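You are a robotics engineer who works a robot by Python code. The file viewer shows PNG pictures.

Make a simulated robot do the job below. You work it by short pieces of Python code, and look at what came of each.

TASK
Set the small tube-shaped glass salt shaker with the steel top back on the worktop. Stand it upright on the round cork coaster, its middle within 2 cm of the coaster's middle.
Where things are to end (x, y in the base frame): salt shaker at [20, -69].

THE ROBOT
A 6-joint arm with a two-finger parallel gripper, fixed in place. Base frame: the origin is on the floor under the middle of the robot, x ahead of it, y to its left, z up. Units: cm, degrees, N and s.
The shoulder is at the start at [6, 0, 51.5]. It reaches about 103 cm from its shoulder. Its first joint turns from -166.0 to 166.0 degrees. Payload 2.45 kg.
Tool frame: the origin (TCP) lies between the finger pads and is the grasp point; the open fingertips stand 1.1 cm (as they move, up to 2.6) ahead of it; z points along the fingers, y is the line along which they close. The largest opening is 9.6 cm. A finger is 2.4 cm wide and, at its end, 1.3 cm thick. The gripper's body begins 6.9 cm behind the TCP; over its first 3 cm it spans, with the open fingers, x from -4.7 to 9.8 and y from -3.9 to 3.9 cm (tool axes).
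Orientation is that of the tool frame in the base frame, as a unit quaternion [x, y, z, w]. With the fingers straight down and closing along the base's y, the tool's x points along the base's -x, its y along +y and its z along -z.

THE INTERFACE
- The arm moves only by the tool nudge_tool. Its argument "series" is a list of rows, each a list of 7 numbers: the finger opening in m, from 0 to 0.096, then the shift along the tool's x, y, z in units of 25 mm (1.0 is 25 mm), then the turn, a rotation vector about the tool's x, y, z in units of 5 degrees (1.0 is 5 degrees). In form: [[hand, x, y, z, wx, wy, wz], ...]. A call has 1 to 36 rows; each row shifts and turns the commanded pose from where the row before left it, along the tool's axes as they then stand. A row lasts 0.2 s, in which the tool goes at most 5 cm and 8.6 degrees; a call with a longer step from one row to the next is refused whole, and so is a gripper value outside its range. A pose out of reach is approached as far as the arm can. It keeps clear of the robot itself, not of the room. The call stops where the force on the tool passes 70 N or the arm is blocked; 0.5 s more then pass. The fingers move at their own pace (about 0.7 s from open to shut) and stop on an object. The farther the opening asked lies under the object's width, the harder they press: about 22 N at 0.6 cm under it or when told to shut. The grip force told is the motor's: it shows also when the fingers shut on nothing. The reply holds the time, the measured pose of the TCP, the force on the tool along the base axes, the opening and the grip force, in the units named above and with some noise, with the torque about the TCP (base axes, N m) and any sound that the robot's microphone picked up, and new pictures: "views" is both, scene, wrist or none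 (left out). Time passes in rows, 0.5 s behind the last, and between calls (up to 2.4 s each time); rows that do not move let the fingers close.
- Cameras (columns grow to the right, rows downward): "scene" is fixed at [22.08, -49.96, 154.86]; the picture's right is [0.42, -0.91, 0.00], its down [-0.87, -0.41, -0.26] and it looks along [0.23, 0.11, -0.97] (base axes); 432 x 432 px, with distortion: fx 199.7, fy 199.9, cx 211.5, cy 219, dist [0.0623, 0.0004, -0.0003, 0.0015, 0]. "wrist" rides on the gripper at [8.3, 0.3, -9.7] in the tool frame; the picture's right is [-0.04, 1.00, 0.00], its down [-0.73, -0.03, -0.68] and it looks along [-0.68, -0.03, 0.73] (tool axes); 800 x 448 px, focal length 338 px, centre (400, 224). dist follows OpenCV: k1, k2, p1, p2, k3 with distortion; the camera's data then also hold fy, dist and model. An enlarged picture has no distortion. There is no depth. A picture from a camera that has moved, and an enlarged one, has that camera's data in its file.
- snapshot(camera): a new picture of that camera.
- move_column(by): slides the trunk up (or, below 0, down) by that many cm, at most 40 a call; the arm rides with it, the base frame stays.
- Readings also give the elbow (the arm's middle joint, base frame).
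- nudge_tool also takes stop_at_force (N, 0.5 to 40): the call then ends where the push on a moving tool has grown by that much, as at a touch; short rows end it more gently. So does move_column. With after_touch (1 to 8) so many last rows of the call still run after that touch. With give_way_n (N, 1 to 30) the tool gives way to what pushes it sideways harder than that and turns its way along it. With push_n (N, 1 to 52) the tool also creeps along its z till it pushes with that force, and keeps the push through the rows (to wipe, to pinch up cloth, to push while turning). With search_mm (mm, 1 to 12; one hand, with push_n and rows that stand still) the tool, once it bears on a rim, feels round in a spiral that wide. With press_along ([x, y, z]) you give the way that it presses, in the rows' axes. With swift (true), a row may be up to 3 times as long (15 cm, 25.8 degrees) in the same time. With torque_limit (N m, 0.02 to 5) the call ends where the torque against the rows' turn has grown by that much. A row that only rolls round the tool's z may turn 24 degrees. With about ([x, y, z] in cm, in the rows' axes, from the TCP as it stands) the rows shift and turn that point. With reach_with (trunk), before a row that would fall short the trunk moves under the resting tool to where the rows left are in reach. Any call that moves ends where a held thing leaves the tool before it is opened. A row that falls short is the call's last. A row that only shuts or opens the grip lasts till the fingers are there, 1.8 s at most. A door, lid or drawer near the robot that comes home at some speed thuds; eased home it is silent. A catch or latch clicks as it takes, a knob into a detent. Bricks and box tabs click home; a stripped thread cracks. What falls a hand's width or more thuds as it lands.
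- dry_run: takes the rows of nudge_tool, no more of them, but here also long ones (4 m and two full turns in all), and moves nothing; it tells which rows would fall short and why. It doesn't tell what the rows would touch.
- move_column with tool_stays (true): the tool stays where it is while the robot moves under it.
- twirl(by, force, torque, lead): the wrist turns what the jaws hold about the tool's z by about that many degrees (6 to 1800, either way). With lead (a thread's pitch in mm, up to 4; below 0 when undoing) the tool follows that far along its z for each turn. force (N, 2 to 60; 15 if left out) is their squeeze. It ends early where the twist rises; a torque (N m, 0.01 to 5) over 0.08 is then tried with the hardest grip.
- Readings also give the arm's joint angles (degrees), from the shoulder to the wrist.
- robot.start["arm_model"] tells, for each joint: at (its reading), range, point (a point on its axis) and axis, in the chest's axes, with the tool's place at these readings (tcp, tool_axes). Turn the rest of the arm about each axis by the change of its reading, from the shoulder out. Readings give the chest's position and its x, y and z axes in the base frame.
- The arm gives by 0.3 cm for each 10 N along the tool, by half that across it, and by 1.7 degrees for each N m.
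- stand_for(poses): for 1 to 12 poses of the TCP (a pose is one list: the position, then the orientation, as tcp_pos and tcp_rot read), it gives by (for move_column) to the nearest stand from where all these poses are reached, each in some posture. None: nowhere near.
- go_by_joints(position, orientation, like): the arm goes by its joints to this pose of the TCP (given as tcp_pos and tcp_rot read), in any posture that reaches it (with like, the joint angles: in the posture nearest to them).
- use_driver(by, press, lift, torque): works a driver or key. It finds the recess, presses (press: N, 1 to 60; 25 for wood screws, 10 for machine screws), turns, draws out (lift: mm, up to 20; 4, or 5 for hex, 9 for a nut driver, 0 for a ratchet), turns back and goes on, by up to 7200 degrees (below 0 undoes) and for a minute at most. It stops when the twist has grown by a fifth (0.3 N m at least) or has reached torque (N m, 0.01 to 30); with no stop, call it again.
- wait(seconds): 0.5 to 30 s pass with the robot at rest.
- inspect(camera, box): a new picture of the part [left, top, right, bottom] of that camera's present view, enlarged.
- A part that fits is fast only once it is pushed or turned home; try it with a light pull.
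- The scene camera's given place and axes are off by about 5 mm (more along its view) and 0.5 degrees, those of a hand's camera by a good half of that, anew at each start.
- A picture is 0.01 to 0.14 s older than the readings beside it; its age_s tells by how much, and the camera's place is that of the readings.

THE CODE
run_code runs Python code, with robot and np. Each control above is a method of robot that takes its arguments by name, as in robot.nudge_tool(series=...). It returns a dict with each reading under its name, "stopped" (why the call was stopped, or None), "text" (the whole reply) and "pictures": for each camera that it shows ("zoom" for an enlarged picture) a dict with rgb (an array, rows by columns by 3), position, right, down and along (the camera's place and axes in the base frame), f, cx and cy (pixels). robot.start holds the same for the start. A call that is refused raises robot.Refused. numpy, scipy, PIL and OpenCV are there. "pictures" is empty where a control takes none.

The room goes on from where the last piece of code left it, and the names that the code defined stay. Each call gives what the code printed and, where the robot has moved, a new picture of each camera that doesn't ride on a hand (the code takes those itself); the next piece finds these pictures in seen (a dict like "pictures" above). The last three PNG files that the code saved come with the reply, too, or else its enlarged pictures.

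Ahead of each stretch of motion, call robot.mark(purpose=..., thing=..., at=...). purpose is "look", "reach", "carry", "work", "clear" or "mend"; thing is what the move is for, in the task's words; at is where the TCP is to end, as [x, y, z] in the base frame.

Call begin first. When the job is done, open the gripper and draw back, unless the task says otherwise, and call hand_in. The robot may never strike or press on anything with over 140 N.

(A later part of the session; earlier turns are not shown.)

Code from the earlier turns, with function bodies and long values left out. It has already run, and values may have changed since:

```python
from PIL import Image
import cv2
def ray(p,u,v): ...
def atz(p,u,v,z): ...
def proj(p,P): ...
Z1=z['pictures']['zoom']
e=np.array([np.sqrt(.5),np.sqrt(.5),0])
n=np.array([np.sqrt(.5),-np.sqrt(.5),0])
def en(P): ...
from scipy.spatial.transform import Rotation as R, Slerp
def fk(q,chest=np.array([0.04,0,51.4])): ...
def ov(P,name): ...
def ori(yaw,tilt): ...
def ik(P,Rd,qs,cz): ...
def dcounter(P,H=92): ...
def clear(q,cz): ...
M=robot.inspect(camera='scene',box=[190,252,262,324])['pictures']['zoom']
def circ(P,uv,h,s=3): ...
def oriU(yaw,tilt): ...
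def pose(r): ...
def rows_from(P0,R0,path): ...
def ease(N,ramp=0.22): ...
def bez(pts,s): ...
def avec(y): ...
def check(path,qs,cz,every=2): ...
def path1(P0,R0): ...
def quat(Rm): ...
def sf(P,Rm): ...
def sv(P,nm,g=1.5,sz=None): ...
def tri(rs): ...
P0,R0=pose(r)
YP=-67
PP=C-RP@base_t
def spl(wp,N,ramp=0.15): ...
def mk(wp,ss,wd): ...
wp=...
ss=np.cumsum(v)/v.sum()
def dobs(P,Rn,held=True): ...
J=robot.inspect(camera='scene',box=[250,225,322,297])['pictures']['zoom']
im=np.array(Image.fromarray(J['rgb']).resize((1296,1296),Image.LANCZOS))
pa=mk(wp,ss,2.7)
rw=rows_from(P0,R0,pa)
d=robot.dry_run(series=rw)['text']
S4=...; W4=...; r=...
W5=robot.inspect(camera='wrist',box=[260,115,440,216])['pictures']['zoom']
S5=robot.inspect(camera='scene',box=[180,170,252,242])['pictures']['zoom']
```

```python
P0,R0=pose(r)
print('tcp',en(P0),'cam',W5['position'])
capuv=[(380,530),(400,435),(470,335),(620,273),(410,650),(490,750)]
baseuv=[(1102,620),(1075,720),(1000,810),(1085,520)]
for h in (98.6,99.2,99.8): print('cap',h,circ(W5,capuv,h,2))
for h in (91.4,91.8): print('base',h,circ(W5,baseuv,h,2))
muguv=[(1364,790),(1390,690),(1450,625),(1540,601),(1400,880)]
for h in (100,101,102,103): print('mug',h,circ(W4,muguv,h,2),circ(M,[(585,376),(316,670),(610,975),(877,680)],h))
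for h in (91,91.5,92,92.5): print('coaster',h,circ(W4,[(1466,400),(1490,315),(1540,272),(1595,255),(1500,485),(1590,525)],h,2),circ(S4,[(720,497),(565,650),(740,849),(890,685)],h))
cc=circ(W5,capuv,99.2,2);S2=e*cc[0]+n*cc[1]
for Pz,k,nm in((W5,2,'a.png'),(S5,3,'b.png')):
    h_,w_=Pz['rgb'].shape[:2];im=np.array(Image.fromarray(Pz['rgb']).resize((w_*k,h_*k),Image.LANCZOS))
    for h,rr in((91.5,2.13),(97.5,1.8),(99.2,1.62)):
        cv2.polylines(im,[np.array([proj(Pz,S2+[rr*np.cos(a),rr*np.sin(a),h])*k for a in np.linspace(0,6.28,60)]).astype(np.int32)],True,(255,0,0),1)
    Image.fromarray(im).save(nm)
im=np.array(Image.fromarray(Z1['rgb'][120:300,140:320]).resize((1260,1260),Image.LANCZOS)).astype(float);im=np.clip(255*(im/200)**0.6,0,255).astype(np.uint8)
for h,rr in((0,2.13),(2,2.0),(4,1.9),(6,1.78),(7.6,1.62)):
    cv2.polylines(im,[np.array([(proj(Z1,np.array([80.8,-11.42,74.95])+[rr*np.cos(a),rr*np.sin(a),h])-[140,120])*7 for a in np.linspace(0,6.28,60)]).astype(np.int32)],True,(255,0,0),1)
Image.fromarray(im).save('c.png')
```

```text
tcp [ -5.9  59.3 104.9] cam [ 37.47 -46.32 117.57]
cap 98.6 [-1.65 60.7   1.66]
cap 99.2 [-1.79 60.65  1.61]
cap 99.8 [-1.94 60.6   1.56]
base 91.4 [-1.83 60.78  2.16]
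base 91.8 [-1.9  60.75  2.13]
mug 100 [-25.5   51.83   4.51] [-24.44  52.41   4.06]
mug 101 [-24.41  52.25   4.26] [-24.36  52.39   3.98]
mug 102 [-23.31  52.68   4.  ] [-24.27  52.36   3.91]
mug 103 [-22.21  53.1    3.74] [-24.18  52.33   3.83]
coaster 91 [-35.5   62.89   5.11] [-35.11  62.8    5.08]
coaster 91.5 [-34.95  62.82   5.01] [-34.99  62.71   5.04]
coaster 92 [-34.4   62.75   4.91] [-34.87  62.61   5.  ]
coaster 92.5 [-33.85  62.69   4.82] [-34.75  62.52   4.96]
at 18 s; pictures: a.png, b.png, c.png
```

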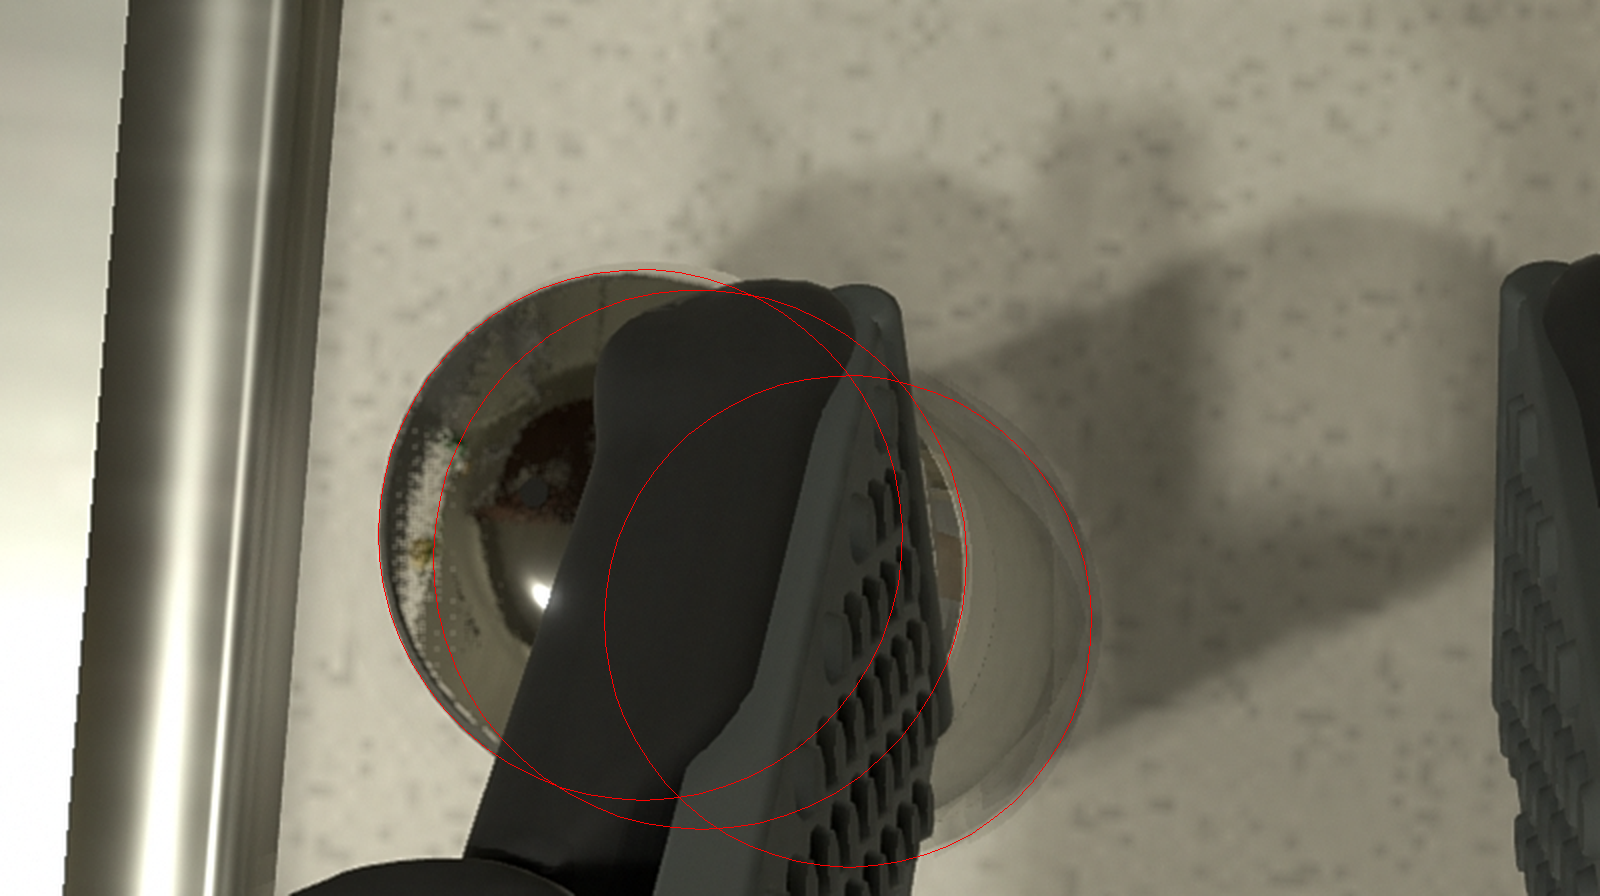

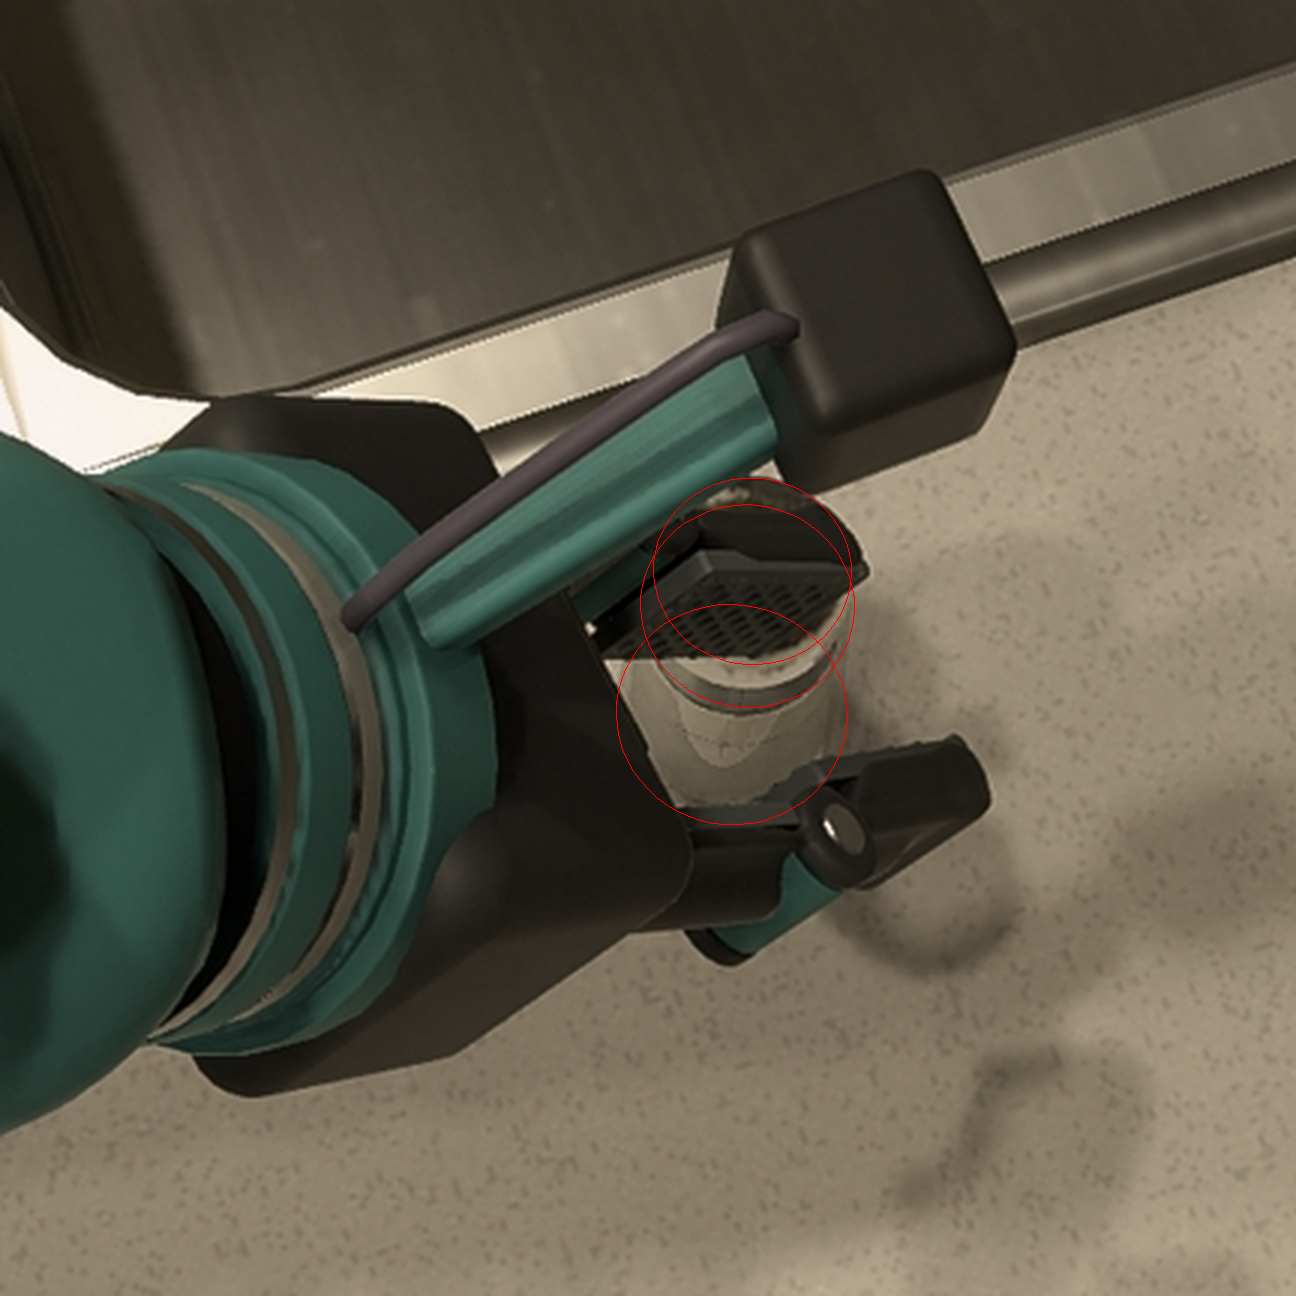

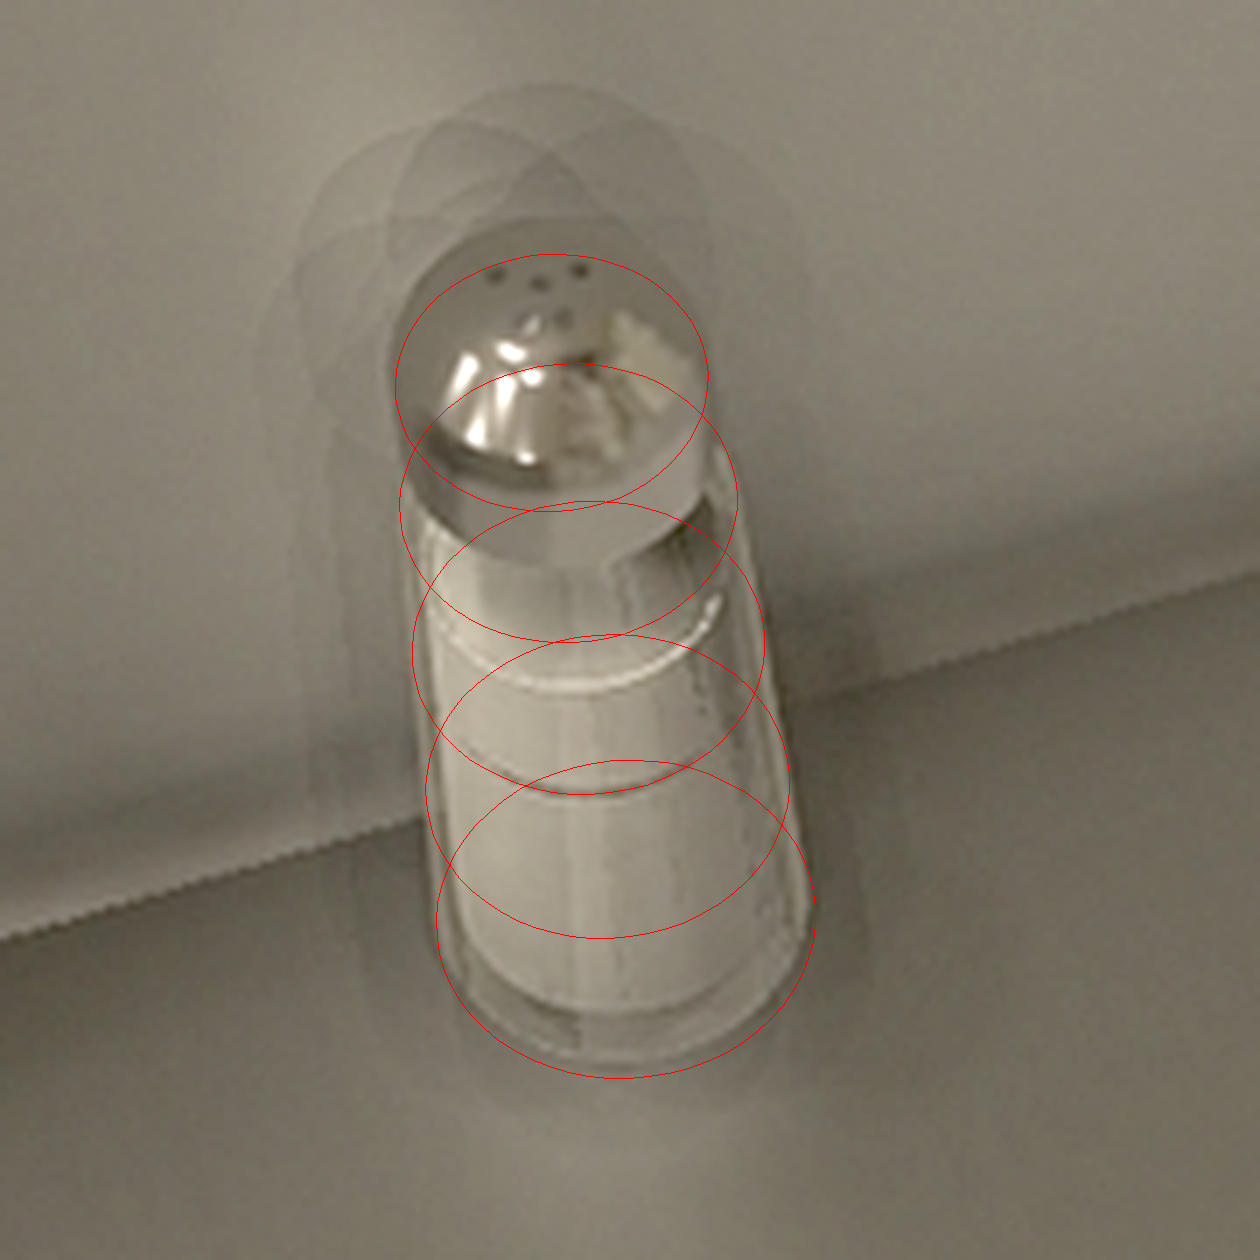

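```python
TILT2=37;YAW2=-39;R2=oriU(YAW2,TILT2)
S2=e*-1.8+n*60.68+0.15*R2[:,1]
PG2=S2-0.2*avec(YAW2)+[0,0,95.5]
sl=Slerp([0,1],R.from_matrix([R0,R2]))
top=np.array([PG2[0],PG2[1],105.2])
pa=[(bez([P0,top,top-[0,0,1],PG2+[0,0,5],PG2],s),sl(min(1,s*1.5)).as_matrix(),6.8) for s in ease(13,0.3)]
for P,Rn,wd in pa: print(en(P),'lateral',round((S2-P)@R2[:,1],2),'tip z',round(P[2]-2.7,1))
base_t=R2.T@(S2+[0,0,91.2]-PG2)
C=e*-34.95+n*62.75+[0,0,91.7];RP=oriU(YP,TILT2);PP=C-RP@base_t;print('place',C,PP,en(PP))
obs=dict(mug=(-24.35,52.35,4.15,101.5),glass=(-37.8,49.4,4.1,101.5),jug=(-22,72.2,4.3,102.5),jh=(-28.5,70.8,1.5,101))
hp=[[x,y,zz] for x in(-1.2,1.2) for y in(-4.4,4.4) for zz in(2.4,0)]+[[x,y,zz] for x in(-1.6,1.6) for y in(-5.5,5.5) for zz in(-2,-4)]
hp+=[[-2.8,y,zz] for y in(-3.9,-2,2,3.9) for zz in np.arange(-6.9,-13,-1)]+[[-4.7,y,zz] for y in(-1.8,0,1.8) for zz in np.arange(-6.9,-13,-1)]
hp=np.array(hp)
for yy in(-70,-67,-64):
    Rr=oriU(yy,TILT2);print(yy,dobs(C-Rr@base_t,Rr),ik(C-Rr@base_t,Rr,[80,30,0,40,10,75,165],61.37))
rw=rows_from(P0,R0,pa);print(robot.dry_run(series=rw)['text'])
```

```text
[ -5.7  59.4 104.9] lateral -3.59 tip z 102.2
[ -5.1  59.5 104.9] lateral -3.01 tip z 102.2
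[ -4.3  59.8 104.9] lateral -2.21 tip z 102.2
[ -3.4  60.1 104.7] lateral -1.37 tip z 102.0
[ -2.7  60.3 104.2] lateral -0.74 tip z 101.5
[ -2.3  60.4 103.5] lateral -0.36 tip z 100.8
[ -2.1  60.4 102.5] lateral -0.15 tip z 99.8
[ -2.   60.5 101.2] lateral -0.05 tip z 98.5
[-2.  60.5 99.6] lateral -0.01 tip z 96.9
[-2.  60.5 97.9] lateral -0.0 tip z 95.2
[-2.  60.5 96.6] lateral -0.0 tip z 93.9
[-2.  60.5 95.8] lateral -0.0 tip z 93.1
[-2.  60.5 95.5] lateral -0.0 tip z 92.8
place [ 19.65756852 -69.08433252  91.7       ] [ 19.57942229 -68.90023155  96.        ] [-34.9  62.6  96. ]
-70 {'mug': 0.8, 'glass': 1.2, 'jug': 6.4, 'jh': 3.9} (array([ 80.93477467,  26.99046644,   0.        ,  42.71576229,
         6.82226367,  73.90779934, 169.32960824]), np.float64(1.1469554616234607e-11))
-67 {'mug': 1.1, 'glass': 1.0, 'jug': 6.5, 'jh': 3.9} (array([ 81.62793832,  27.36553157,   0.        ,  42.09612186,
         9.0674527 ,  74.62874273, 165.80349123]), np.float64(1.8744987548481497e-10))
-64 {'mug': 1.5, 'glass': 0.9, 'jug': 6.7, 'jh': 3.9} (array([ 82.30740658,  27.8550008 ,   0.        ,  41.28290666,
        11.25561546,  75.55497588, 162.35676939]), np.float64(2.3300496614180873e-12))
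every row is in reach
at 18 s; pictures: scene
```

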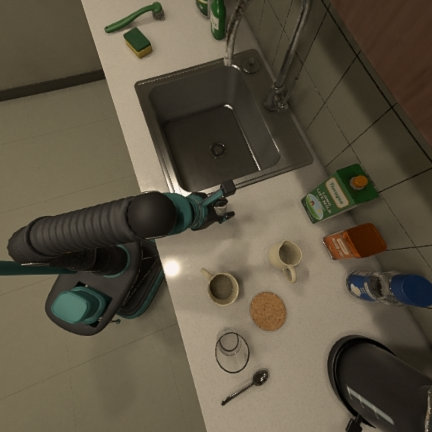

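```python
TILT2=36;R2=oriU(YAW2,TILT2)
PG2=S2-0.2*avec(YAW2)+[0,0,95.8]
sl=Slerp([0,1],R.from_matrix([R0,R2]))
pa=[(bez([P0,top,top-[0,0,1],PG2+[0,0,5],PG2],s),sl(min(1,s*1.5)).as_matrix(),6.6) for s in ease(13,0.3)]
robot.mark(purpose='mend',thing='salt shaker',at=[float(x) for x in PG2.round(1)])
r=robot.nudge_tool(series=rows_from(P0,R0,pa),views='both');print(r['text'],PG2)
W6=r['pictures']['wrist'];sv(W6,'a.png',1.2)
S6=robot.inspect(camera='scene',box=[170,165,242,237])['pictures']['zoom'];sv(S6,'b.png',1.4)
```

```text
t: 20.7
tcp_pos: [41.49, -43.99, 95.89]
tcp_rot: [0.896, -0.315, 0.294, 0.103]
ft_force: [-0.4, 0.5, -0.4]
torque: [0.04, 0.0, 0.0]
width: 6.57
grasp_force: 0.0
joint angles: [54.8, 4.0, 0.0, 75.2, 10.3, 66.0, 162.6]
elbow: [9.98, -5.76, 102.73]
joints allow a turn about the tool's z of: [10.0, -330.0]
trunk travel left (down, up): [-14.9, 0.1]
chest position: [-0.11, 0.04, 61.37]
chest axes: [[1.0, 0.0, 0.0], [0.0, 1.0, 0.0], [0.0, 0.0, 1.0]] [ 41.38462003 -44.1707395   95.8       ]
a.png 448 800 2
b.png 432 432 3
at 21 s; pictures: scene, a.png, b.png
```

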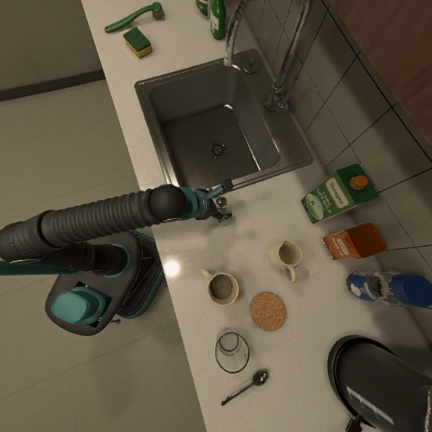

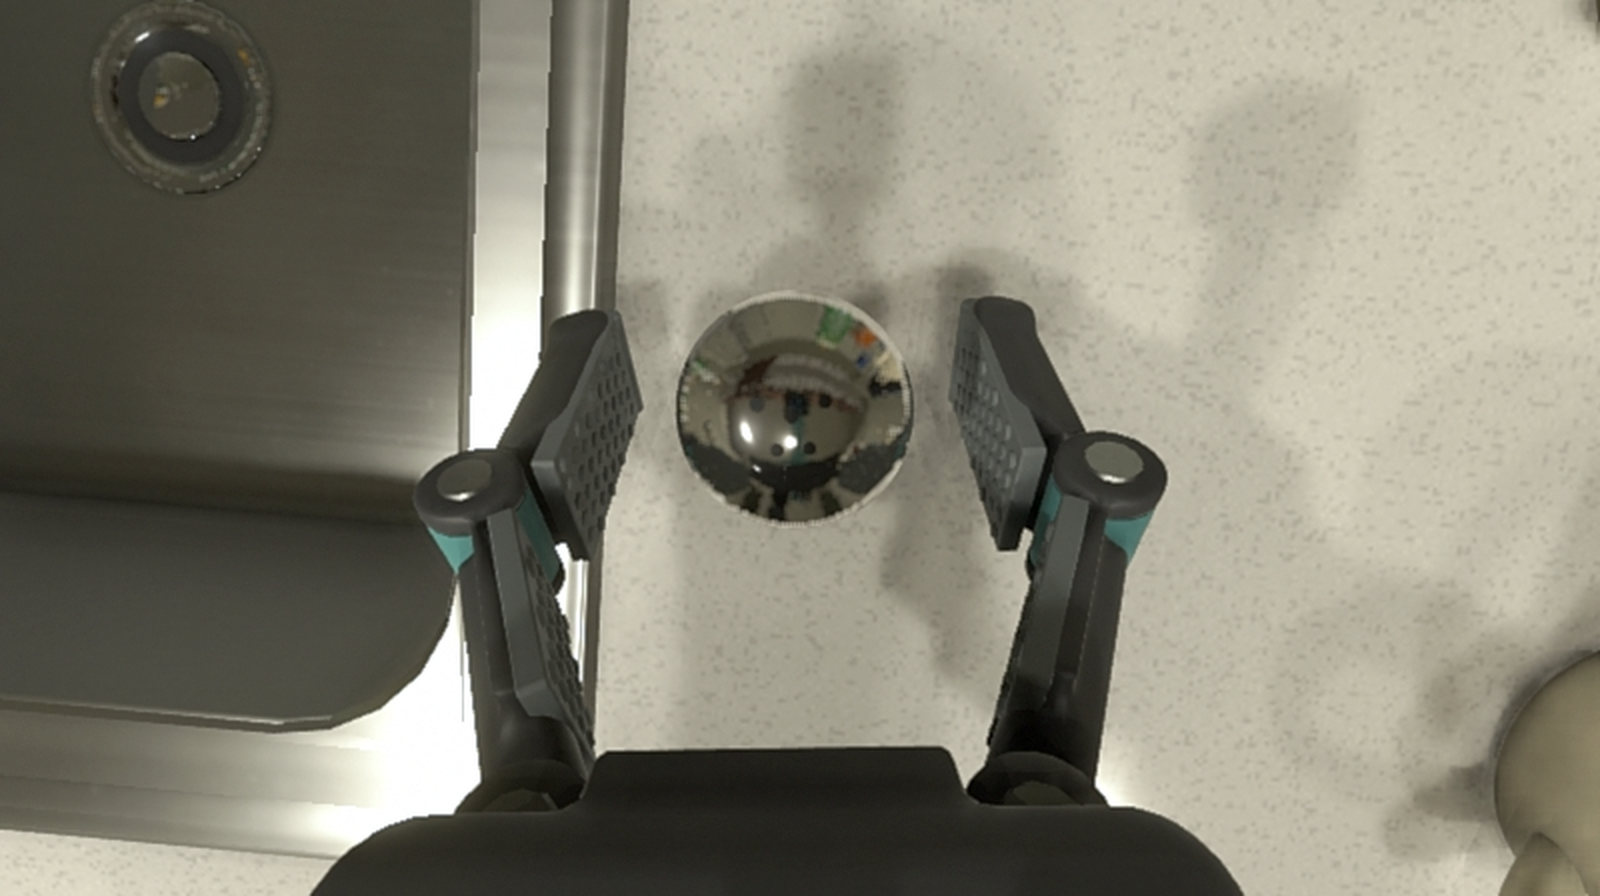

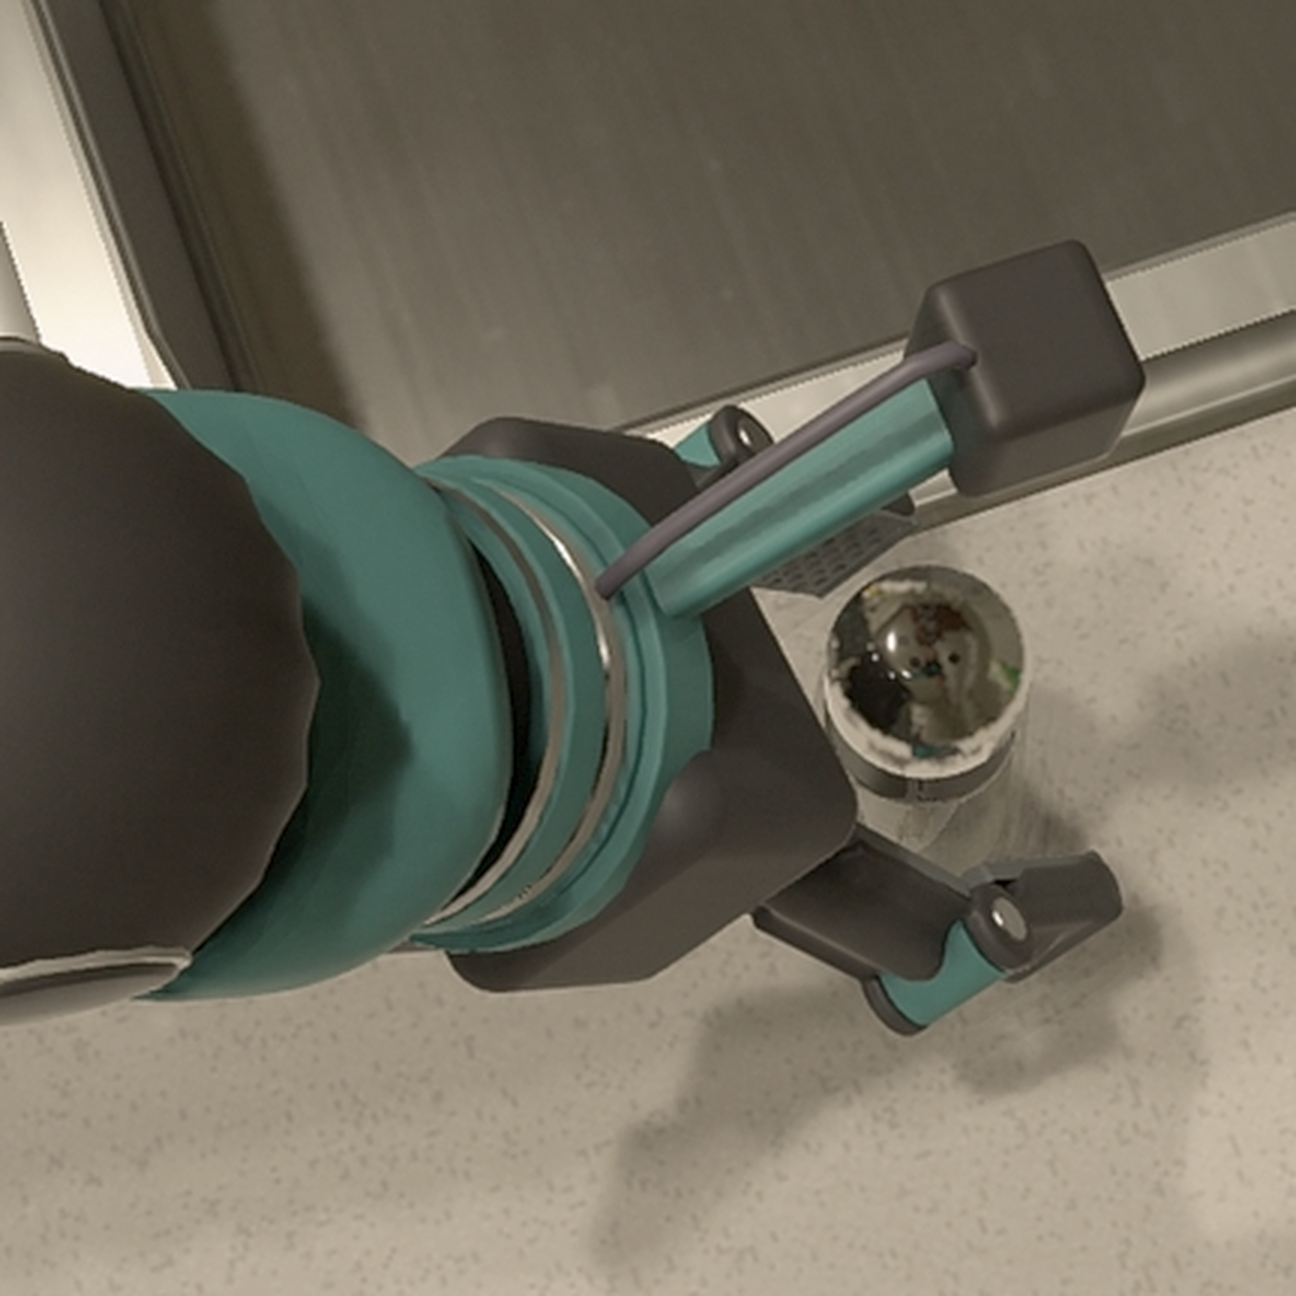

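```python
P0,R0=pose(r)
Tt,er=tri([ray(W6,794/2,412/2),ray(S6,930/3,641/3)]);print('top',Tt,en(Tt),er,'fwd',(Tt-P0)@avec(YAW2),'lat',(Tt-P0)@R0[:,1])
r=robot.nudge_tool(series=[[0,0,0,0,0,0,0]],views='wrist');print(r['text'])
PGm,RGm=pose(r)
bx=[320,130,480,280]
Ia=robot.inspect(camera='wrist',box=bx)['pictures']['zoom']
robot.mark(purpose='carry',thing='salt shaker',at=[float(x) for x in PP.round(1)])
pa=[(PGm+[0,0,h],RGm,0) for h in (0.4,1.0,1.5,1.5,1.5,1.5)]
r=robot.nudge_tool(series=rows_from(PGm,RGm,pa),views='wrist');print(r['text'])
Ib=robot.inspect(camera='wrist',box=bx)['pictures']['zoom']
Image.fromarray(np.vstack([Ia['rgb'],Ib['rgb']])).resize((1200,1344),Image.LANCZOS).save('a.png')
```

```text
top [ 41.72239732 -44.22237802  99.78203013] [-1.8 60.8 99.8] [0.17, 0.17] fwd 0.3268468644152837 lat 0.03338511194853737
t: 21.9
tcp_pos: [41.49, -43.98, 95.89]
tcp_rot: [0.897, -0.315, 0.294, 0.103]
ft_force: [0.0, 0.8, 0.7]
mean force: [0.2, 0.37, 0.09]
torque: [0.03, -0.05, 0.02]
width: 3.94
grasp_force: 22.3
joint angles: [54.9, 4.0, 0.0, 75.2, 10.4, 66.0, 162.6]
elbow: [9.98, -5.76, 102.73]
joints allow a turn about the tool's z of: [10.0, -330.0]
trunk travel left (down, up): [-14.9, 0.1]
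chest position: [-0.11, 0.04, 61.37]
chest axes: [[1.0, 0.0001, 0.0], [-0.0001, 1.0, 0.0], [0.0, 0.0, 1.0]]
t: 23.2
tcp_pos: [41.51, -44.12, 97.31]
tcp_rot: [0.896, -0.315, 0.294, 0.103]
ft_force: [-0.3, 0.1, -1.5]
mean force: [-0.03, 0.08, -0.68]
torque: [-0.02, 0.01, 0.01]
width: 3.94
grasp_force: 21.8
joint angles: [54.8, 4.8, 0.0, 71.9, 10.1, 68.4, 163.1]
elbow: [10.5, -6.08, 102.68]
joints allow a turn about the tool's z of: [10.0, -330.0]
trunk travel left (down, up): [-14.9, 0.1]
chest position: [-0.11, 0.03, 61.37]
chest axes: [[1.0, 0.0, -0.0001], [0.0, 1.0, 0.0001], [0.0001, -0.0001, 1.0]]
at 23 s; pictures: scene, a.png
```

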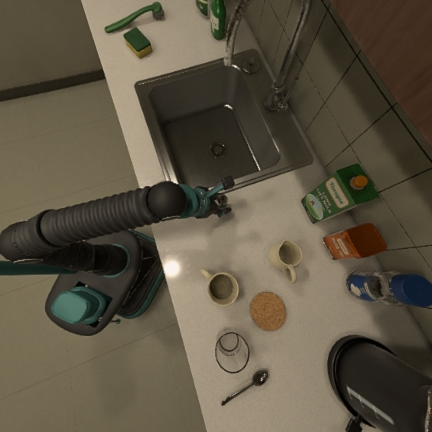

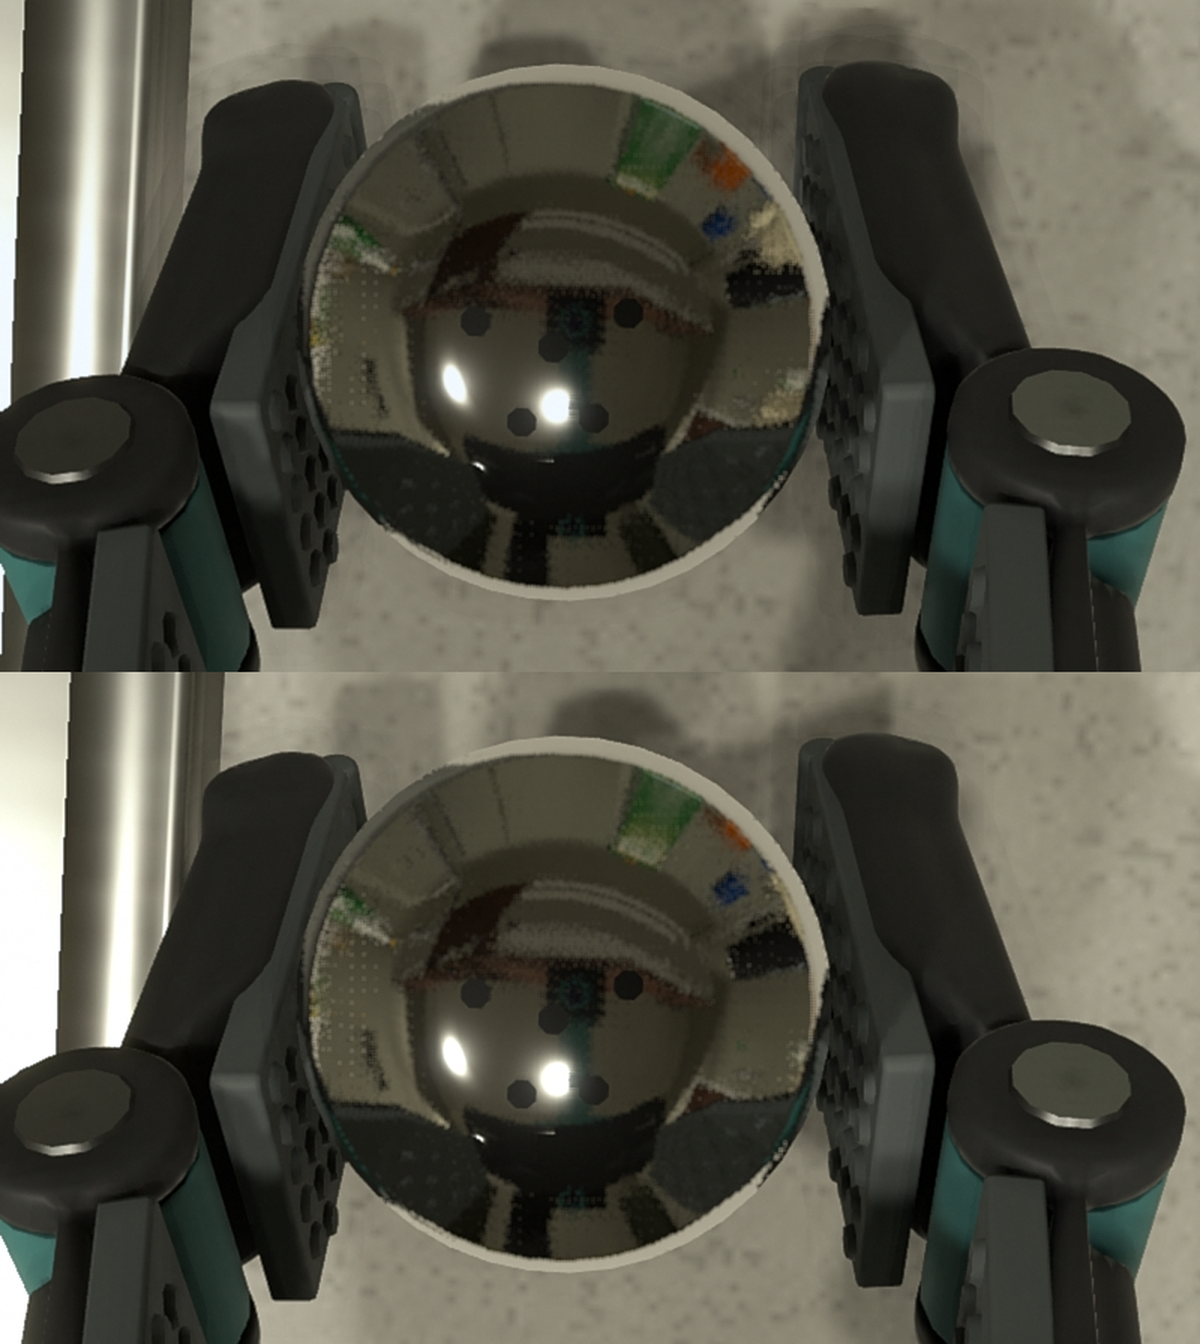

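```python
P0,R0=pose(r)
base_t=RGm.T@(PGm+0.3*avec(YAW2)+[0,0,91.05-PGm[2]]-PGm)
YP=-66;RP=oriU(YP,TILT2)
CT=C+0.35*avec(YP);CT[2]=91.6
PP=CT-RP@base_t;print(PP,en(PP),dobs(PP,RP))
wp=[[P0@e,P0@n,P0[2],YAW2,36],[-4.8,60.7,99.6,-41.5,36],[-13,61.4,102.0,-49,36],[-23,62.0,102.2,-57.5,36],[-30.5,62.4,101.0,-63,36],[PP@e,PP@n,98.8,YP,36]]
N=20;t=(np.arange(N)+.5)/N;v=np.minimum(1,np.minimum(t/0.25,(1-t)/0.4));ss=np.cumsum(v)/v.sum()
pa=mk(wp,ss,0)
qs=r['joint angles']
for i,(P,Rn,wd) in enumerate(pa):
    qs,er=ik(P,Rn,qs,61.37)
    print(i,en(P),qs.round(0),round(er,2),clear(qs,61.37)[[0,1]],dobs(P,Rn))
rw=rows_from(P0,R0,pa);print(robot.dry_run(series=rw)['text'])
```

```text
[ 19.69112121 -69.15051215  96.44143244] [-35.   62.8  96.4] {'mug': 1.7, 'glass': 1.4, 'jug': 6.4, 'jh': 3.8}
0 [-2.  60.6 97.5] [ 55.   5.   0.  71.  10.  69. 164.] 0.0 [15.8 22.6] {'mug': 13.1, 'glass': 26.9, 'jug': 13.8, 'jh': 21.6}
1 [-2.6 60.6 98. ] [ 56.   5.   0.  70.  10.  70. 164.] 0.0 [16.  22.3] {'mug': 12.5, 'glass': 26.3, 'jug': 13.3, 'jh': 21.0}
2 [-3.6 60.6 98.8] [ 57.   6.   0.  68.  10.  71. 164.] 0.0 [16.3 21.8] {'mug': 11.6, 'glass': 25.4, 'jug': 12.4, 'jh': 20.1}
3 [-5.1 60.7 99.8] [ 58.   7.   0.  65.  10.  73. 164.] 0.0 [16.6 21. ] {'mug': 10.3, 'glass': 24.0, 'jug': 11.1, 'jh': 18.9}
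4 [ -7.2  60.9 100.8] [ 60.   9.   0.  61.  10.  75. 164.] 0.0 [16.8 20. ] {'mug': 8.6, 'glass': 22.2, 'jug': 9.4, 'jh': 17.0}
5 [ -9.7  61.1 101.5] [ 62.  11.   0.  57.  10.  77. 164.] 0.0 [16.6 18.8] {'mug': 6.7, 'glass': 20.0, 'jug': 7.5, 'jh': 14.6}
6 [-12.3  61.3 101.9] [ 65.  13.   0.  54.  10.  78. 165.] 0.0 [16.3 17.6] {'mug': 5.1, 'glass': 17.8, 'jug': 5.8, 'jh': 12.3}
7 [-14.9  61.5 102.2] [ 67.  15.   0.  51.  10.  80. 165.] 0.0 [15.8 16.4] {'mug': 3.6, 'glass': 15.7, 'jug': 4.8, 'jh': 10.1}
8 [-17.5  61.7 102.3] [ 69.  17.   0.  48.  10.  81. 165.] 0.0 [15.1 15.2] {'mug': 2.7, 'glass': 13.5, 'jug': 4.4, 'jh': 8.2}
9 [-20.1  61.9 102.3] [ 71.  19.   0.  44.   9.  82. 166.] 0.0 [14.4 13.9] {'mug': 2.5, 'glass': 11.5, 'jug': 3.7, 'jh': 6.7}
10 [-22.7  62.  102.2] [ 73.  22.   0.  40.   9.  83. 166.] 0.0 [13.4 12.5] {'mug': 3.0, 'glass': 9.5, 'jug': 3.3, 'jh': 6.0}
11 [-25.3  62.1 102. ] [ 75.  24.   0.  36.   9.  85. 166.] 0.0 [12.2 11. ] {'mug': 3.4, 'glass': 7.7, 'jug': 2.4, 'jh': 5.3}
12 [-27.7  62.2 101.7] [ 77.  27.   0.  32.   9.  86. 166.] 0.0 [10.9  9.5] {'mug': 3.0, 'glass': 6.2, 'jug': 2.5, 'jh': 4.6}
13 [-29.7  62.3 101.3] [ 78.  30.   0.  28.   9.  87. 167.] 0.0 [9.7 8.2] {'mug': 2.6, 'glass': 5.1, 'jug': 3.3, 'jh': 3.9}
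14 [-31.4  62.5 100.7] [ 79.  32.   0.  25.   9.  88. 167.] 0.0 [8.7 7.3] {'mug': 2.0, 'glass': 4.4, 'jug': 4.2, 'jh': 3.2}
15 [-32.7  62.6 100. ] [ 80.  33.   0.  24.   9.  88. 167.] 0.0 [7.9 6.8] {'mug': 1.8, 'glass': 3.7, 'jug': 5.1, 'jh': 3.1}
16 [-33.7  62.7  99.5] [ 81.  34.   0.  23.   9.  88. 167.] 0.0 [7.4 6.4] {'mug': 2.1, 'glass': 3.1, 'jug': 5.7, 'jh': 3.2}
17 [-34.4  62.8  99.1] [ 81.  35.   0.  22.   9.  87. 167.] 0.0 [7.  6.2] {'mug': 2.4, 'glass': 2.8, 'jug': 6.1, 'jh': 3.5}
18 [-34.8  62.8  98.9] [ 82.  36.   0.  22.   9.  87. 167.] 0.0 [6.7 6. ] {'mug': 2.7, 'glass': 2.6, 'jug': 6.4, 'jh': 3.7}
19 [-35.   62.8  98.8] [ 82.  36.   0.  22.   9.  87. 167.] 0.0 [6.6 5.9] {'mug': 2.8, 'glass': 2.5, 'jug': 6.4, 'jh': 3.8}
every row is in reach
at 23 s; pictures: scene
```

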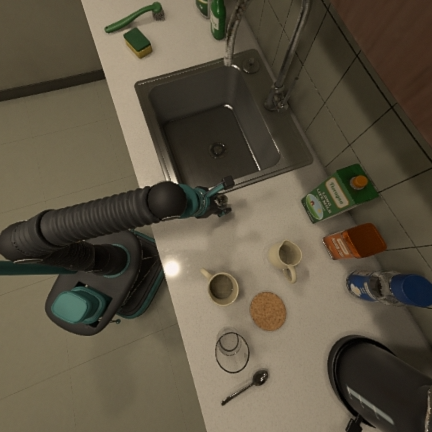

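```python
robot.mark(purpose='carry',thing='salt shaker',at=[float(x) for x in PP.round(1)])
r=robot.nudge_tool(series=rw,views='both');print(r['text'],pa[-1][0],quat(pa[-1][1]))
W7=r['pictures']['wrist'];sv(W7,'a.png',1.2)
S7=robot.inspect(camera='scene',box=[190,250,320,380])['pictures']['zoom'];sv(S7,'b.png',1.4)
Ic=robot.inspect(camera='wrist',box=bx)['pictures']['zoom']
Image.fromarray(np.vstack([Ib['rgb'],Ic['rgb']])).save('c.png')
```

```text
t: 27.6
tcp_pos: [19.61, -69.05, 98.85]
tcp_rot: [0.797, -0.52, 0.257, 0.169]
ft_force: [-0.6, 0.0, 0.0]
torque: [0.01, -0.02, 0.01]
width: 3.94
grasp_force: 21.9
joint angles: [81.7, 35.8, 0.0, 21.6, 9.0, 87.8, 166.9]
elbow: [9.99, -27.12, 92.66]
joints allow a turn about the tool's z of: [0.0, -330.0]
trunk travel left (down, up): [-14.9, 0.1]
chest position: [-0.11, 0.03, 61.37]
chest axes: [[1.0, 0.0, 0.0], [0.0, 1.0, 0.0003], [0.0, -0.0003, 1.0]] [ 19.69112121 -69.15051215  98.8       ] [0.797623108669453, -0.5179825032797458, 0.2591634581772251, 0.16830271761961543]
a.png 448 800 2
b.png 432 432 3
at 28 s; pictures: scene, a.png, b.png, c.png
```

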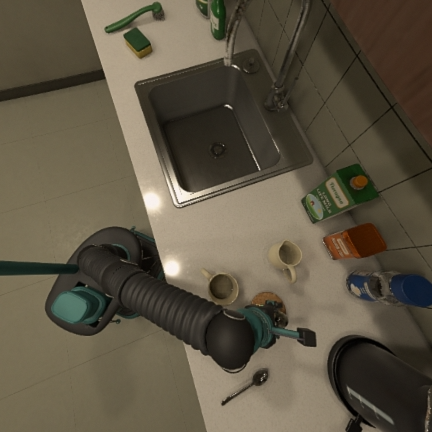

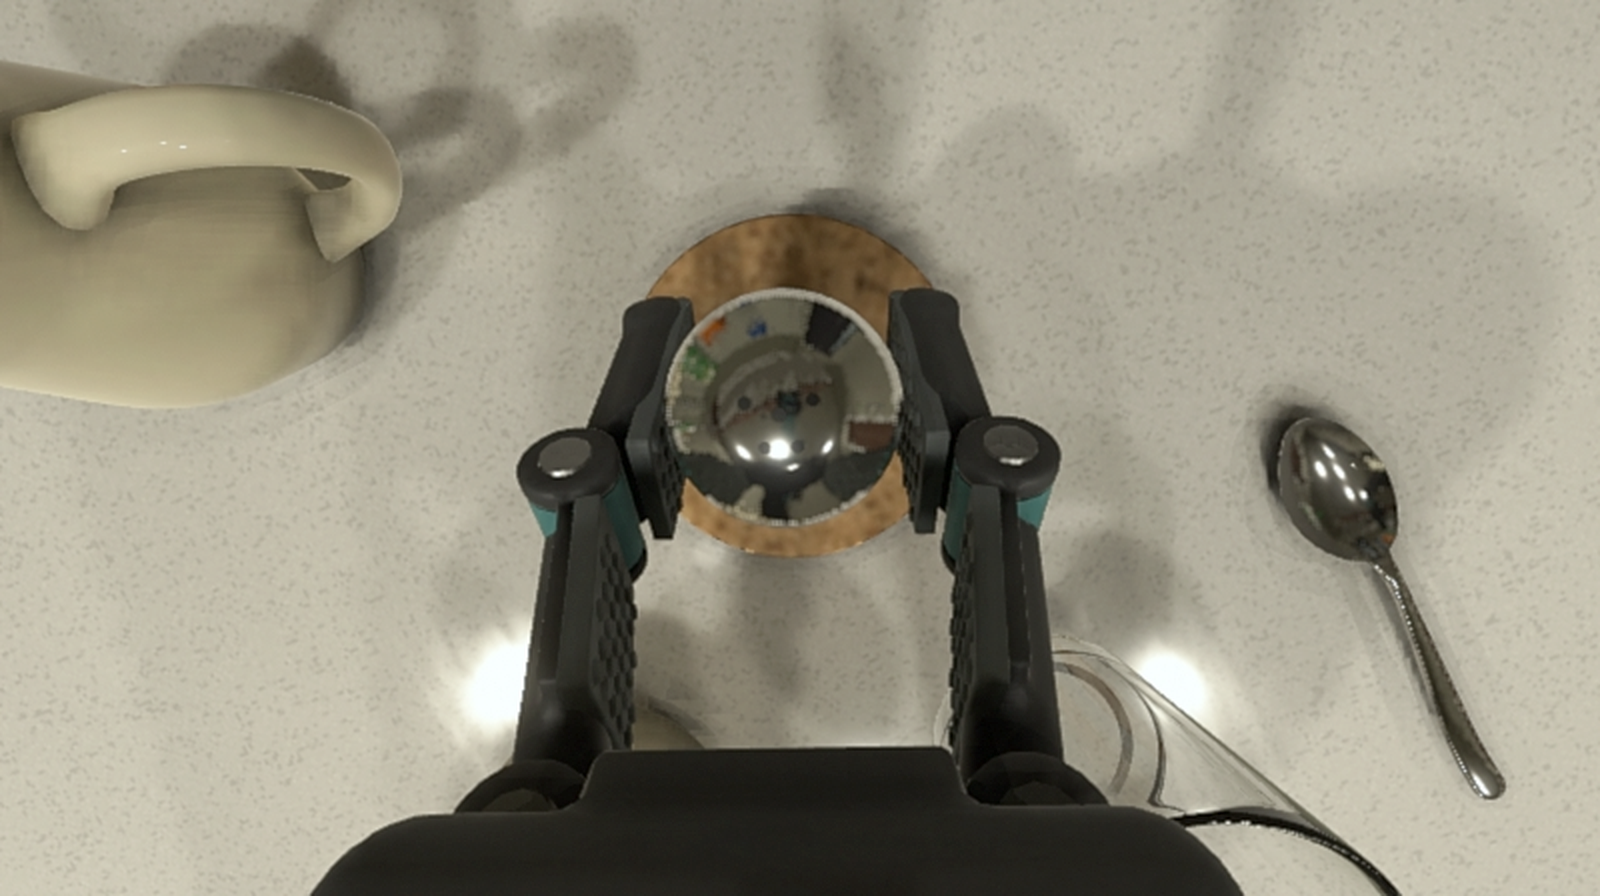

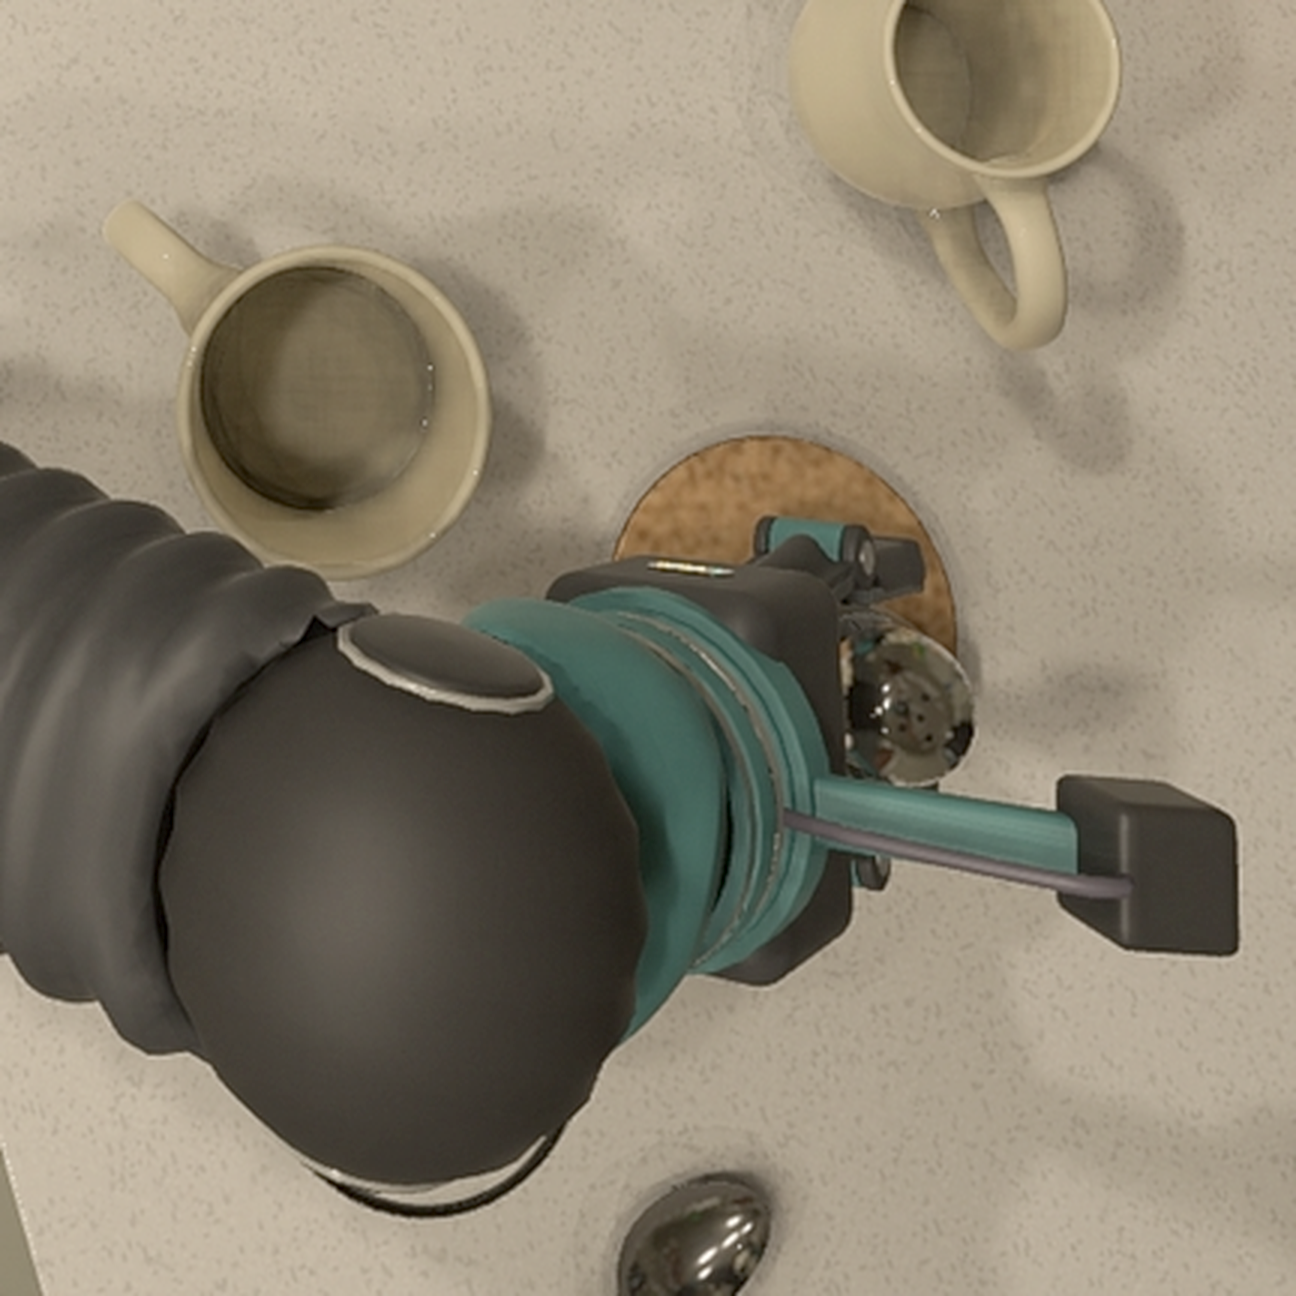

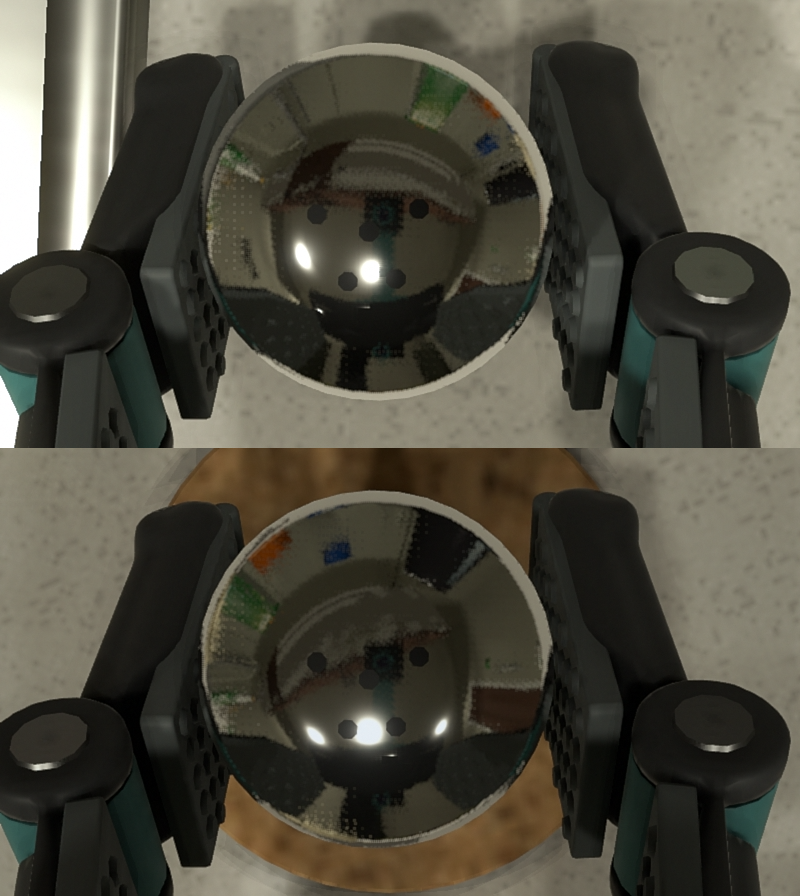

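```python
P0,R0=pose(r)
for h in (91.3,91.6,92): print(h,circ(W7,[(795,214),(700,240),(650,295),(880,238),(930,287),(790,557),(700,527),(890,527)],h,2))
print('shaker base',en(P0+R0@base_t),P0+R0@base_t)
hs=[0.45,0.9,1.35,1.7,1.95,2.15,2.3,2.45,2.6,2.75,2.9,3.05]
pa=[(P0-[0,0,h],R0,0) for h in hs]
robot.mark(purpose='carry',thing='salt shaker',at=[float(x) for x in PP.round(1)])
r=robot.nudge_tool(series=rows_from(P0,R0,pa),stop_at_force=3.5,views='both');print(r['text'])
W8=r['pictures']['wrist'];sv(W8,'a.png',1.2)
```

```text
91.3 [-34.84  62.91   5.09]
91.6 [-34.85  62.92   5.02]
92 [-34.87  62.93   4.92]
shaker base [-35.1  62.9  94. ] [ 19.70221711 -69.29454634  94.0077595 ]
t: 30.3
tcp_pos: [19.52, -69.06, 96.54]
tcp_rot: [0.797, -0.52, 0.256, 0.169]
ft_force: [0.6, 1.1, -1.3]
torque: [0.05, 0.05, 0.0]
width: 3.94
grasp_force: 21.8
joint angles: [81.7, 29.9, 0.0, 36.5, 9.1, 79.0, 165.4]
elbow: [9.52, -23.77, 95.4]
joints allow a turn about the tool's z of: [0.0, -330.0]
trunk travel left (down, up): [-14.9, 0.1]
chest position: [-0.11, 0.02, 61.37]
chest axes: [[1.0, 0.0, 0.0], [0.0, 1.0, 0.0003], [0.0, -0.0003, 1.0]]
stopped in row 11: the force on the tool changed by as much as was asked; the commanded pose now lies on the row's line, as far along as the tool got
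a.png 448 800 2
at 30 s; pictures: scene, a.png
```

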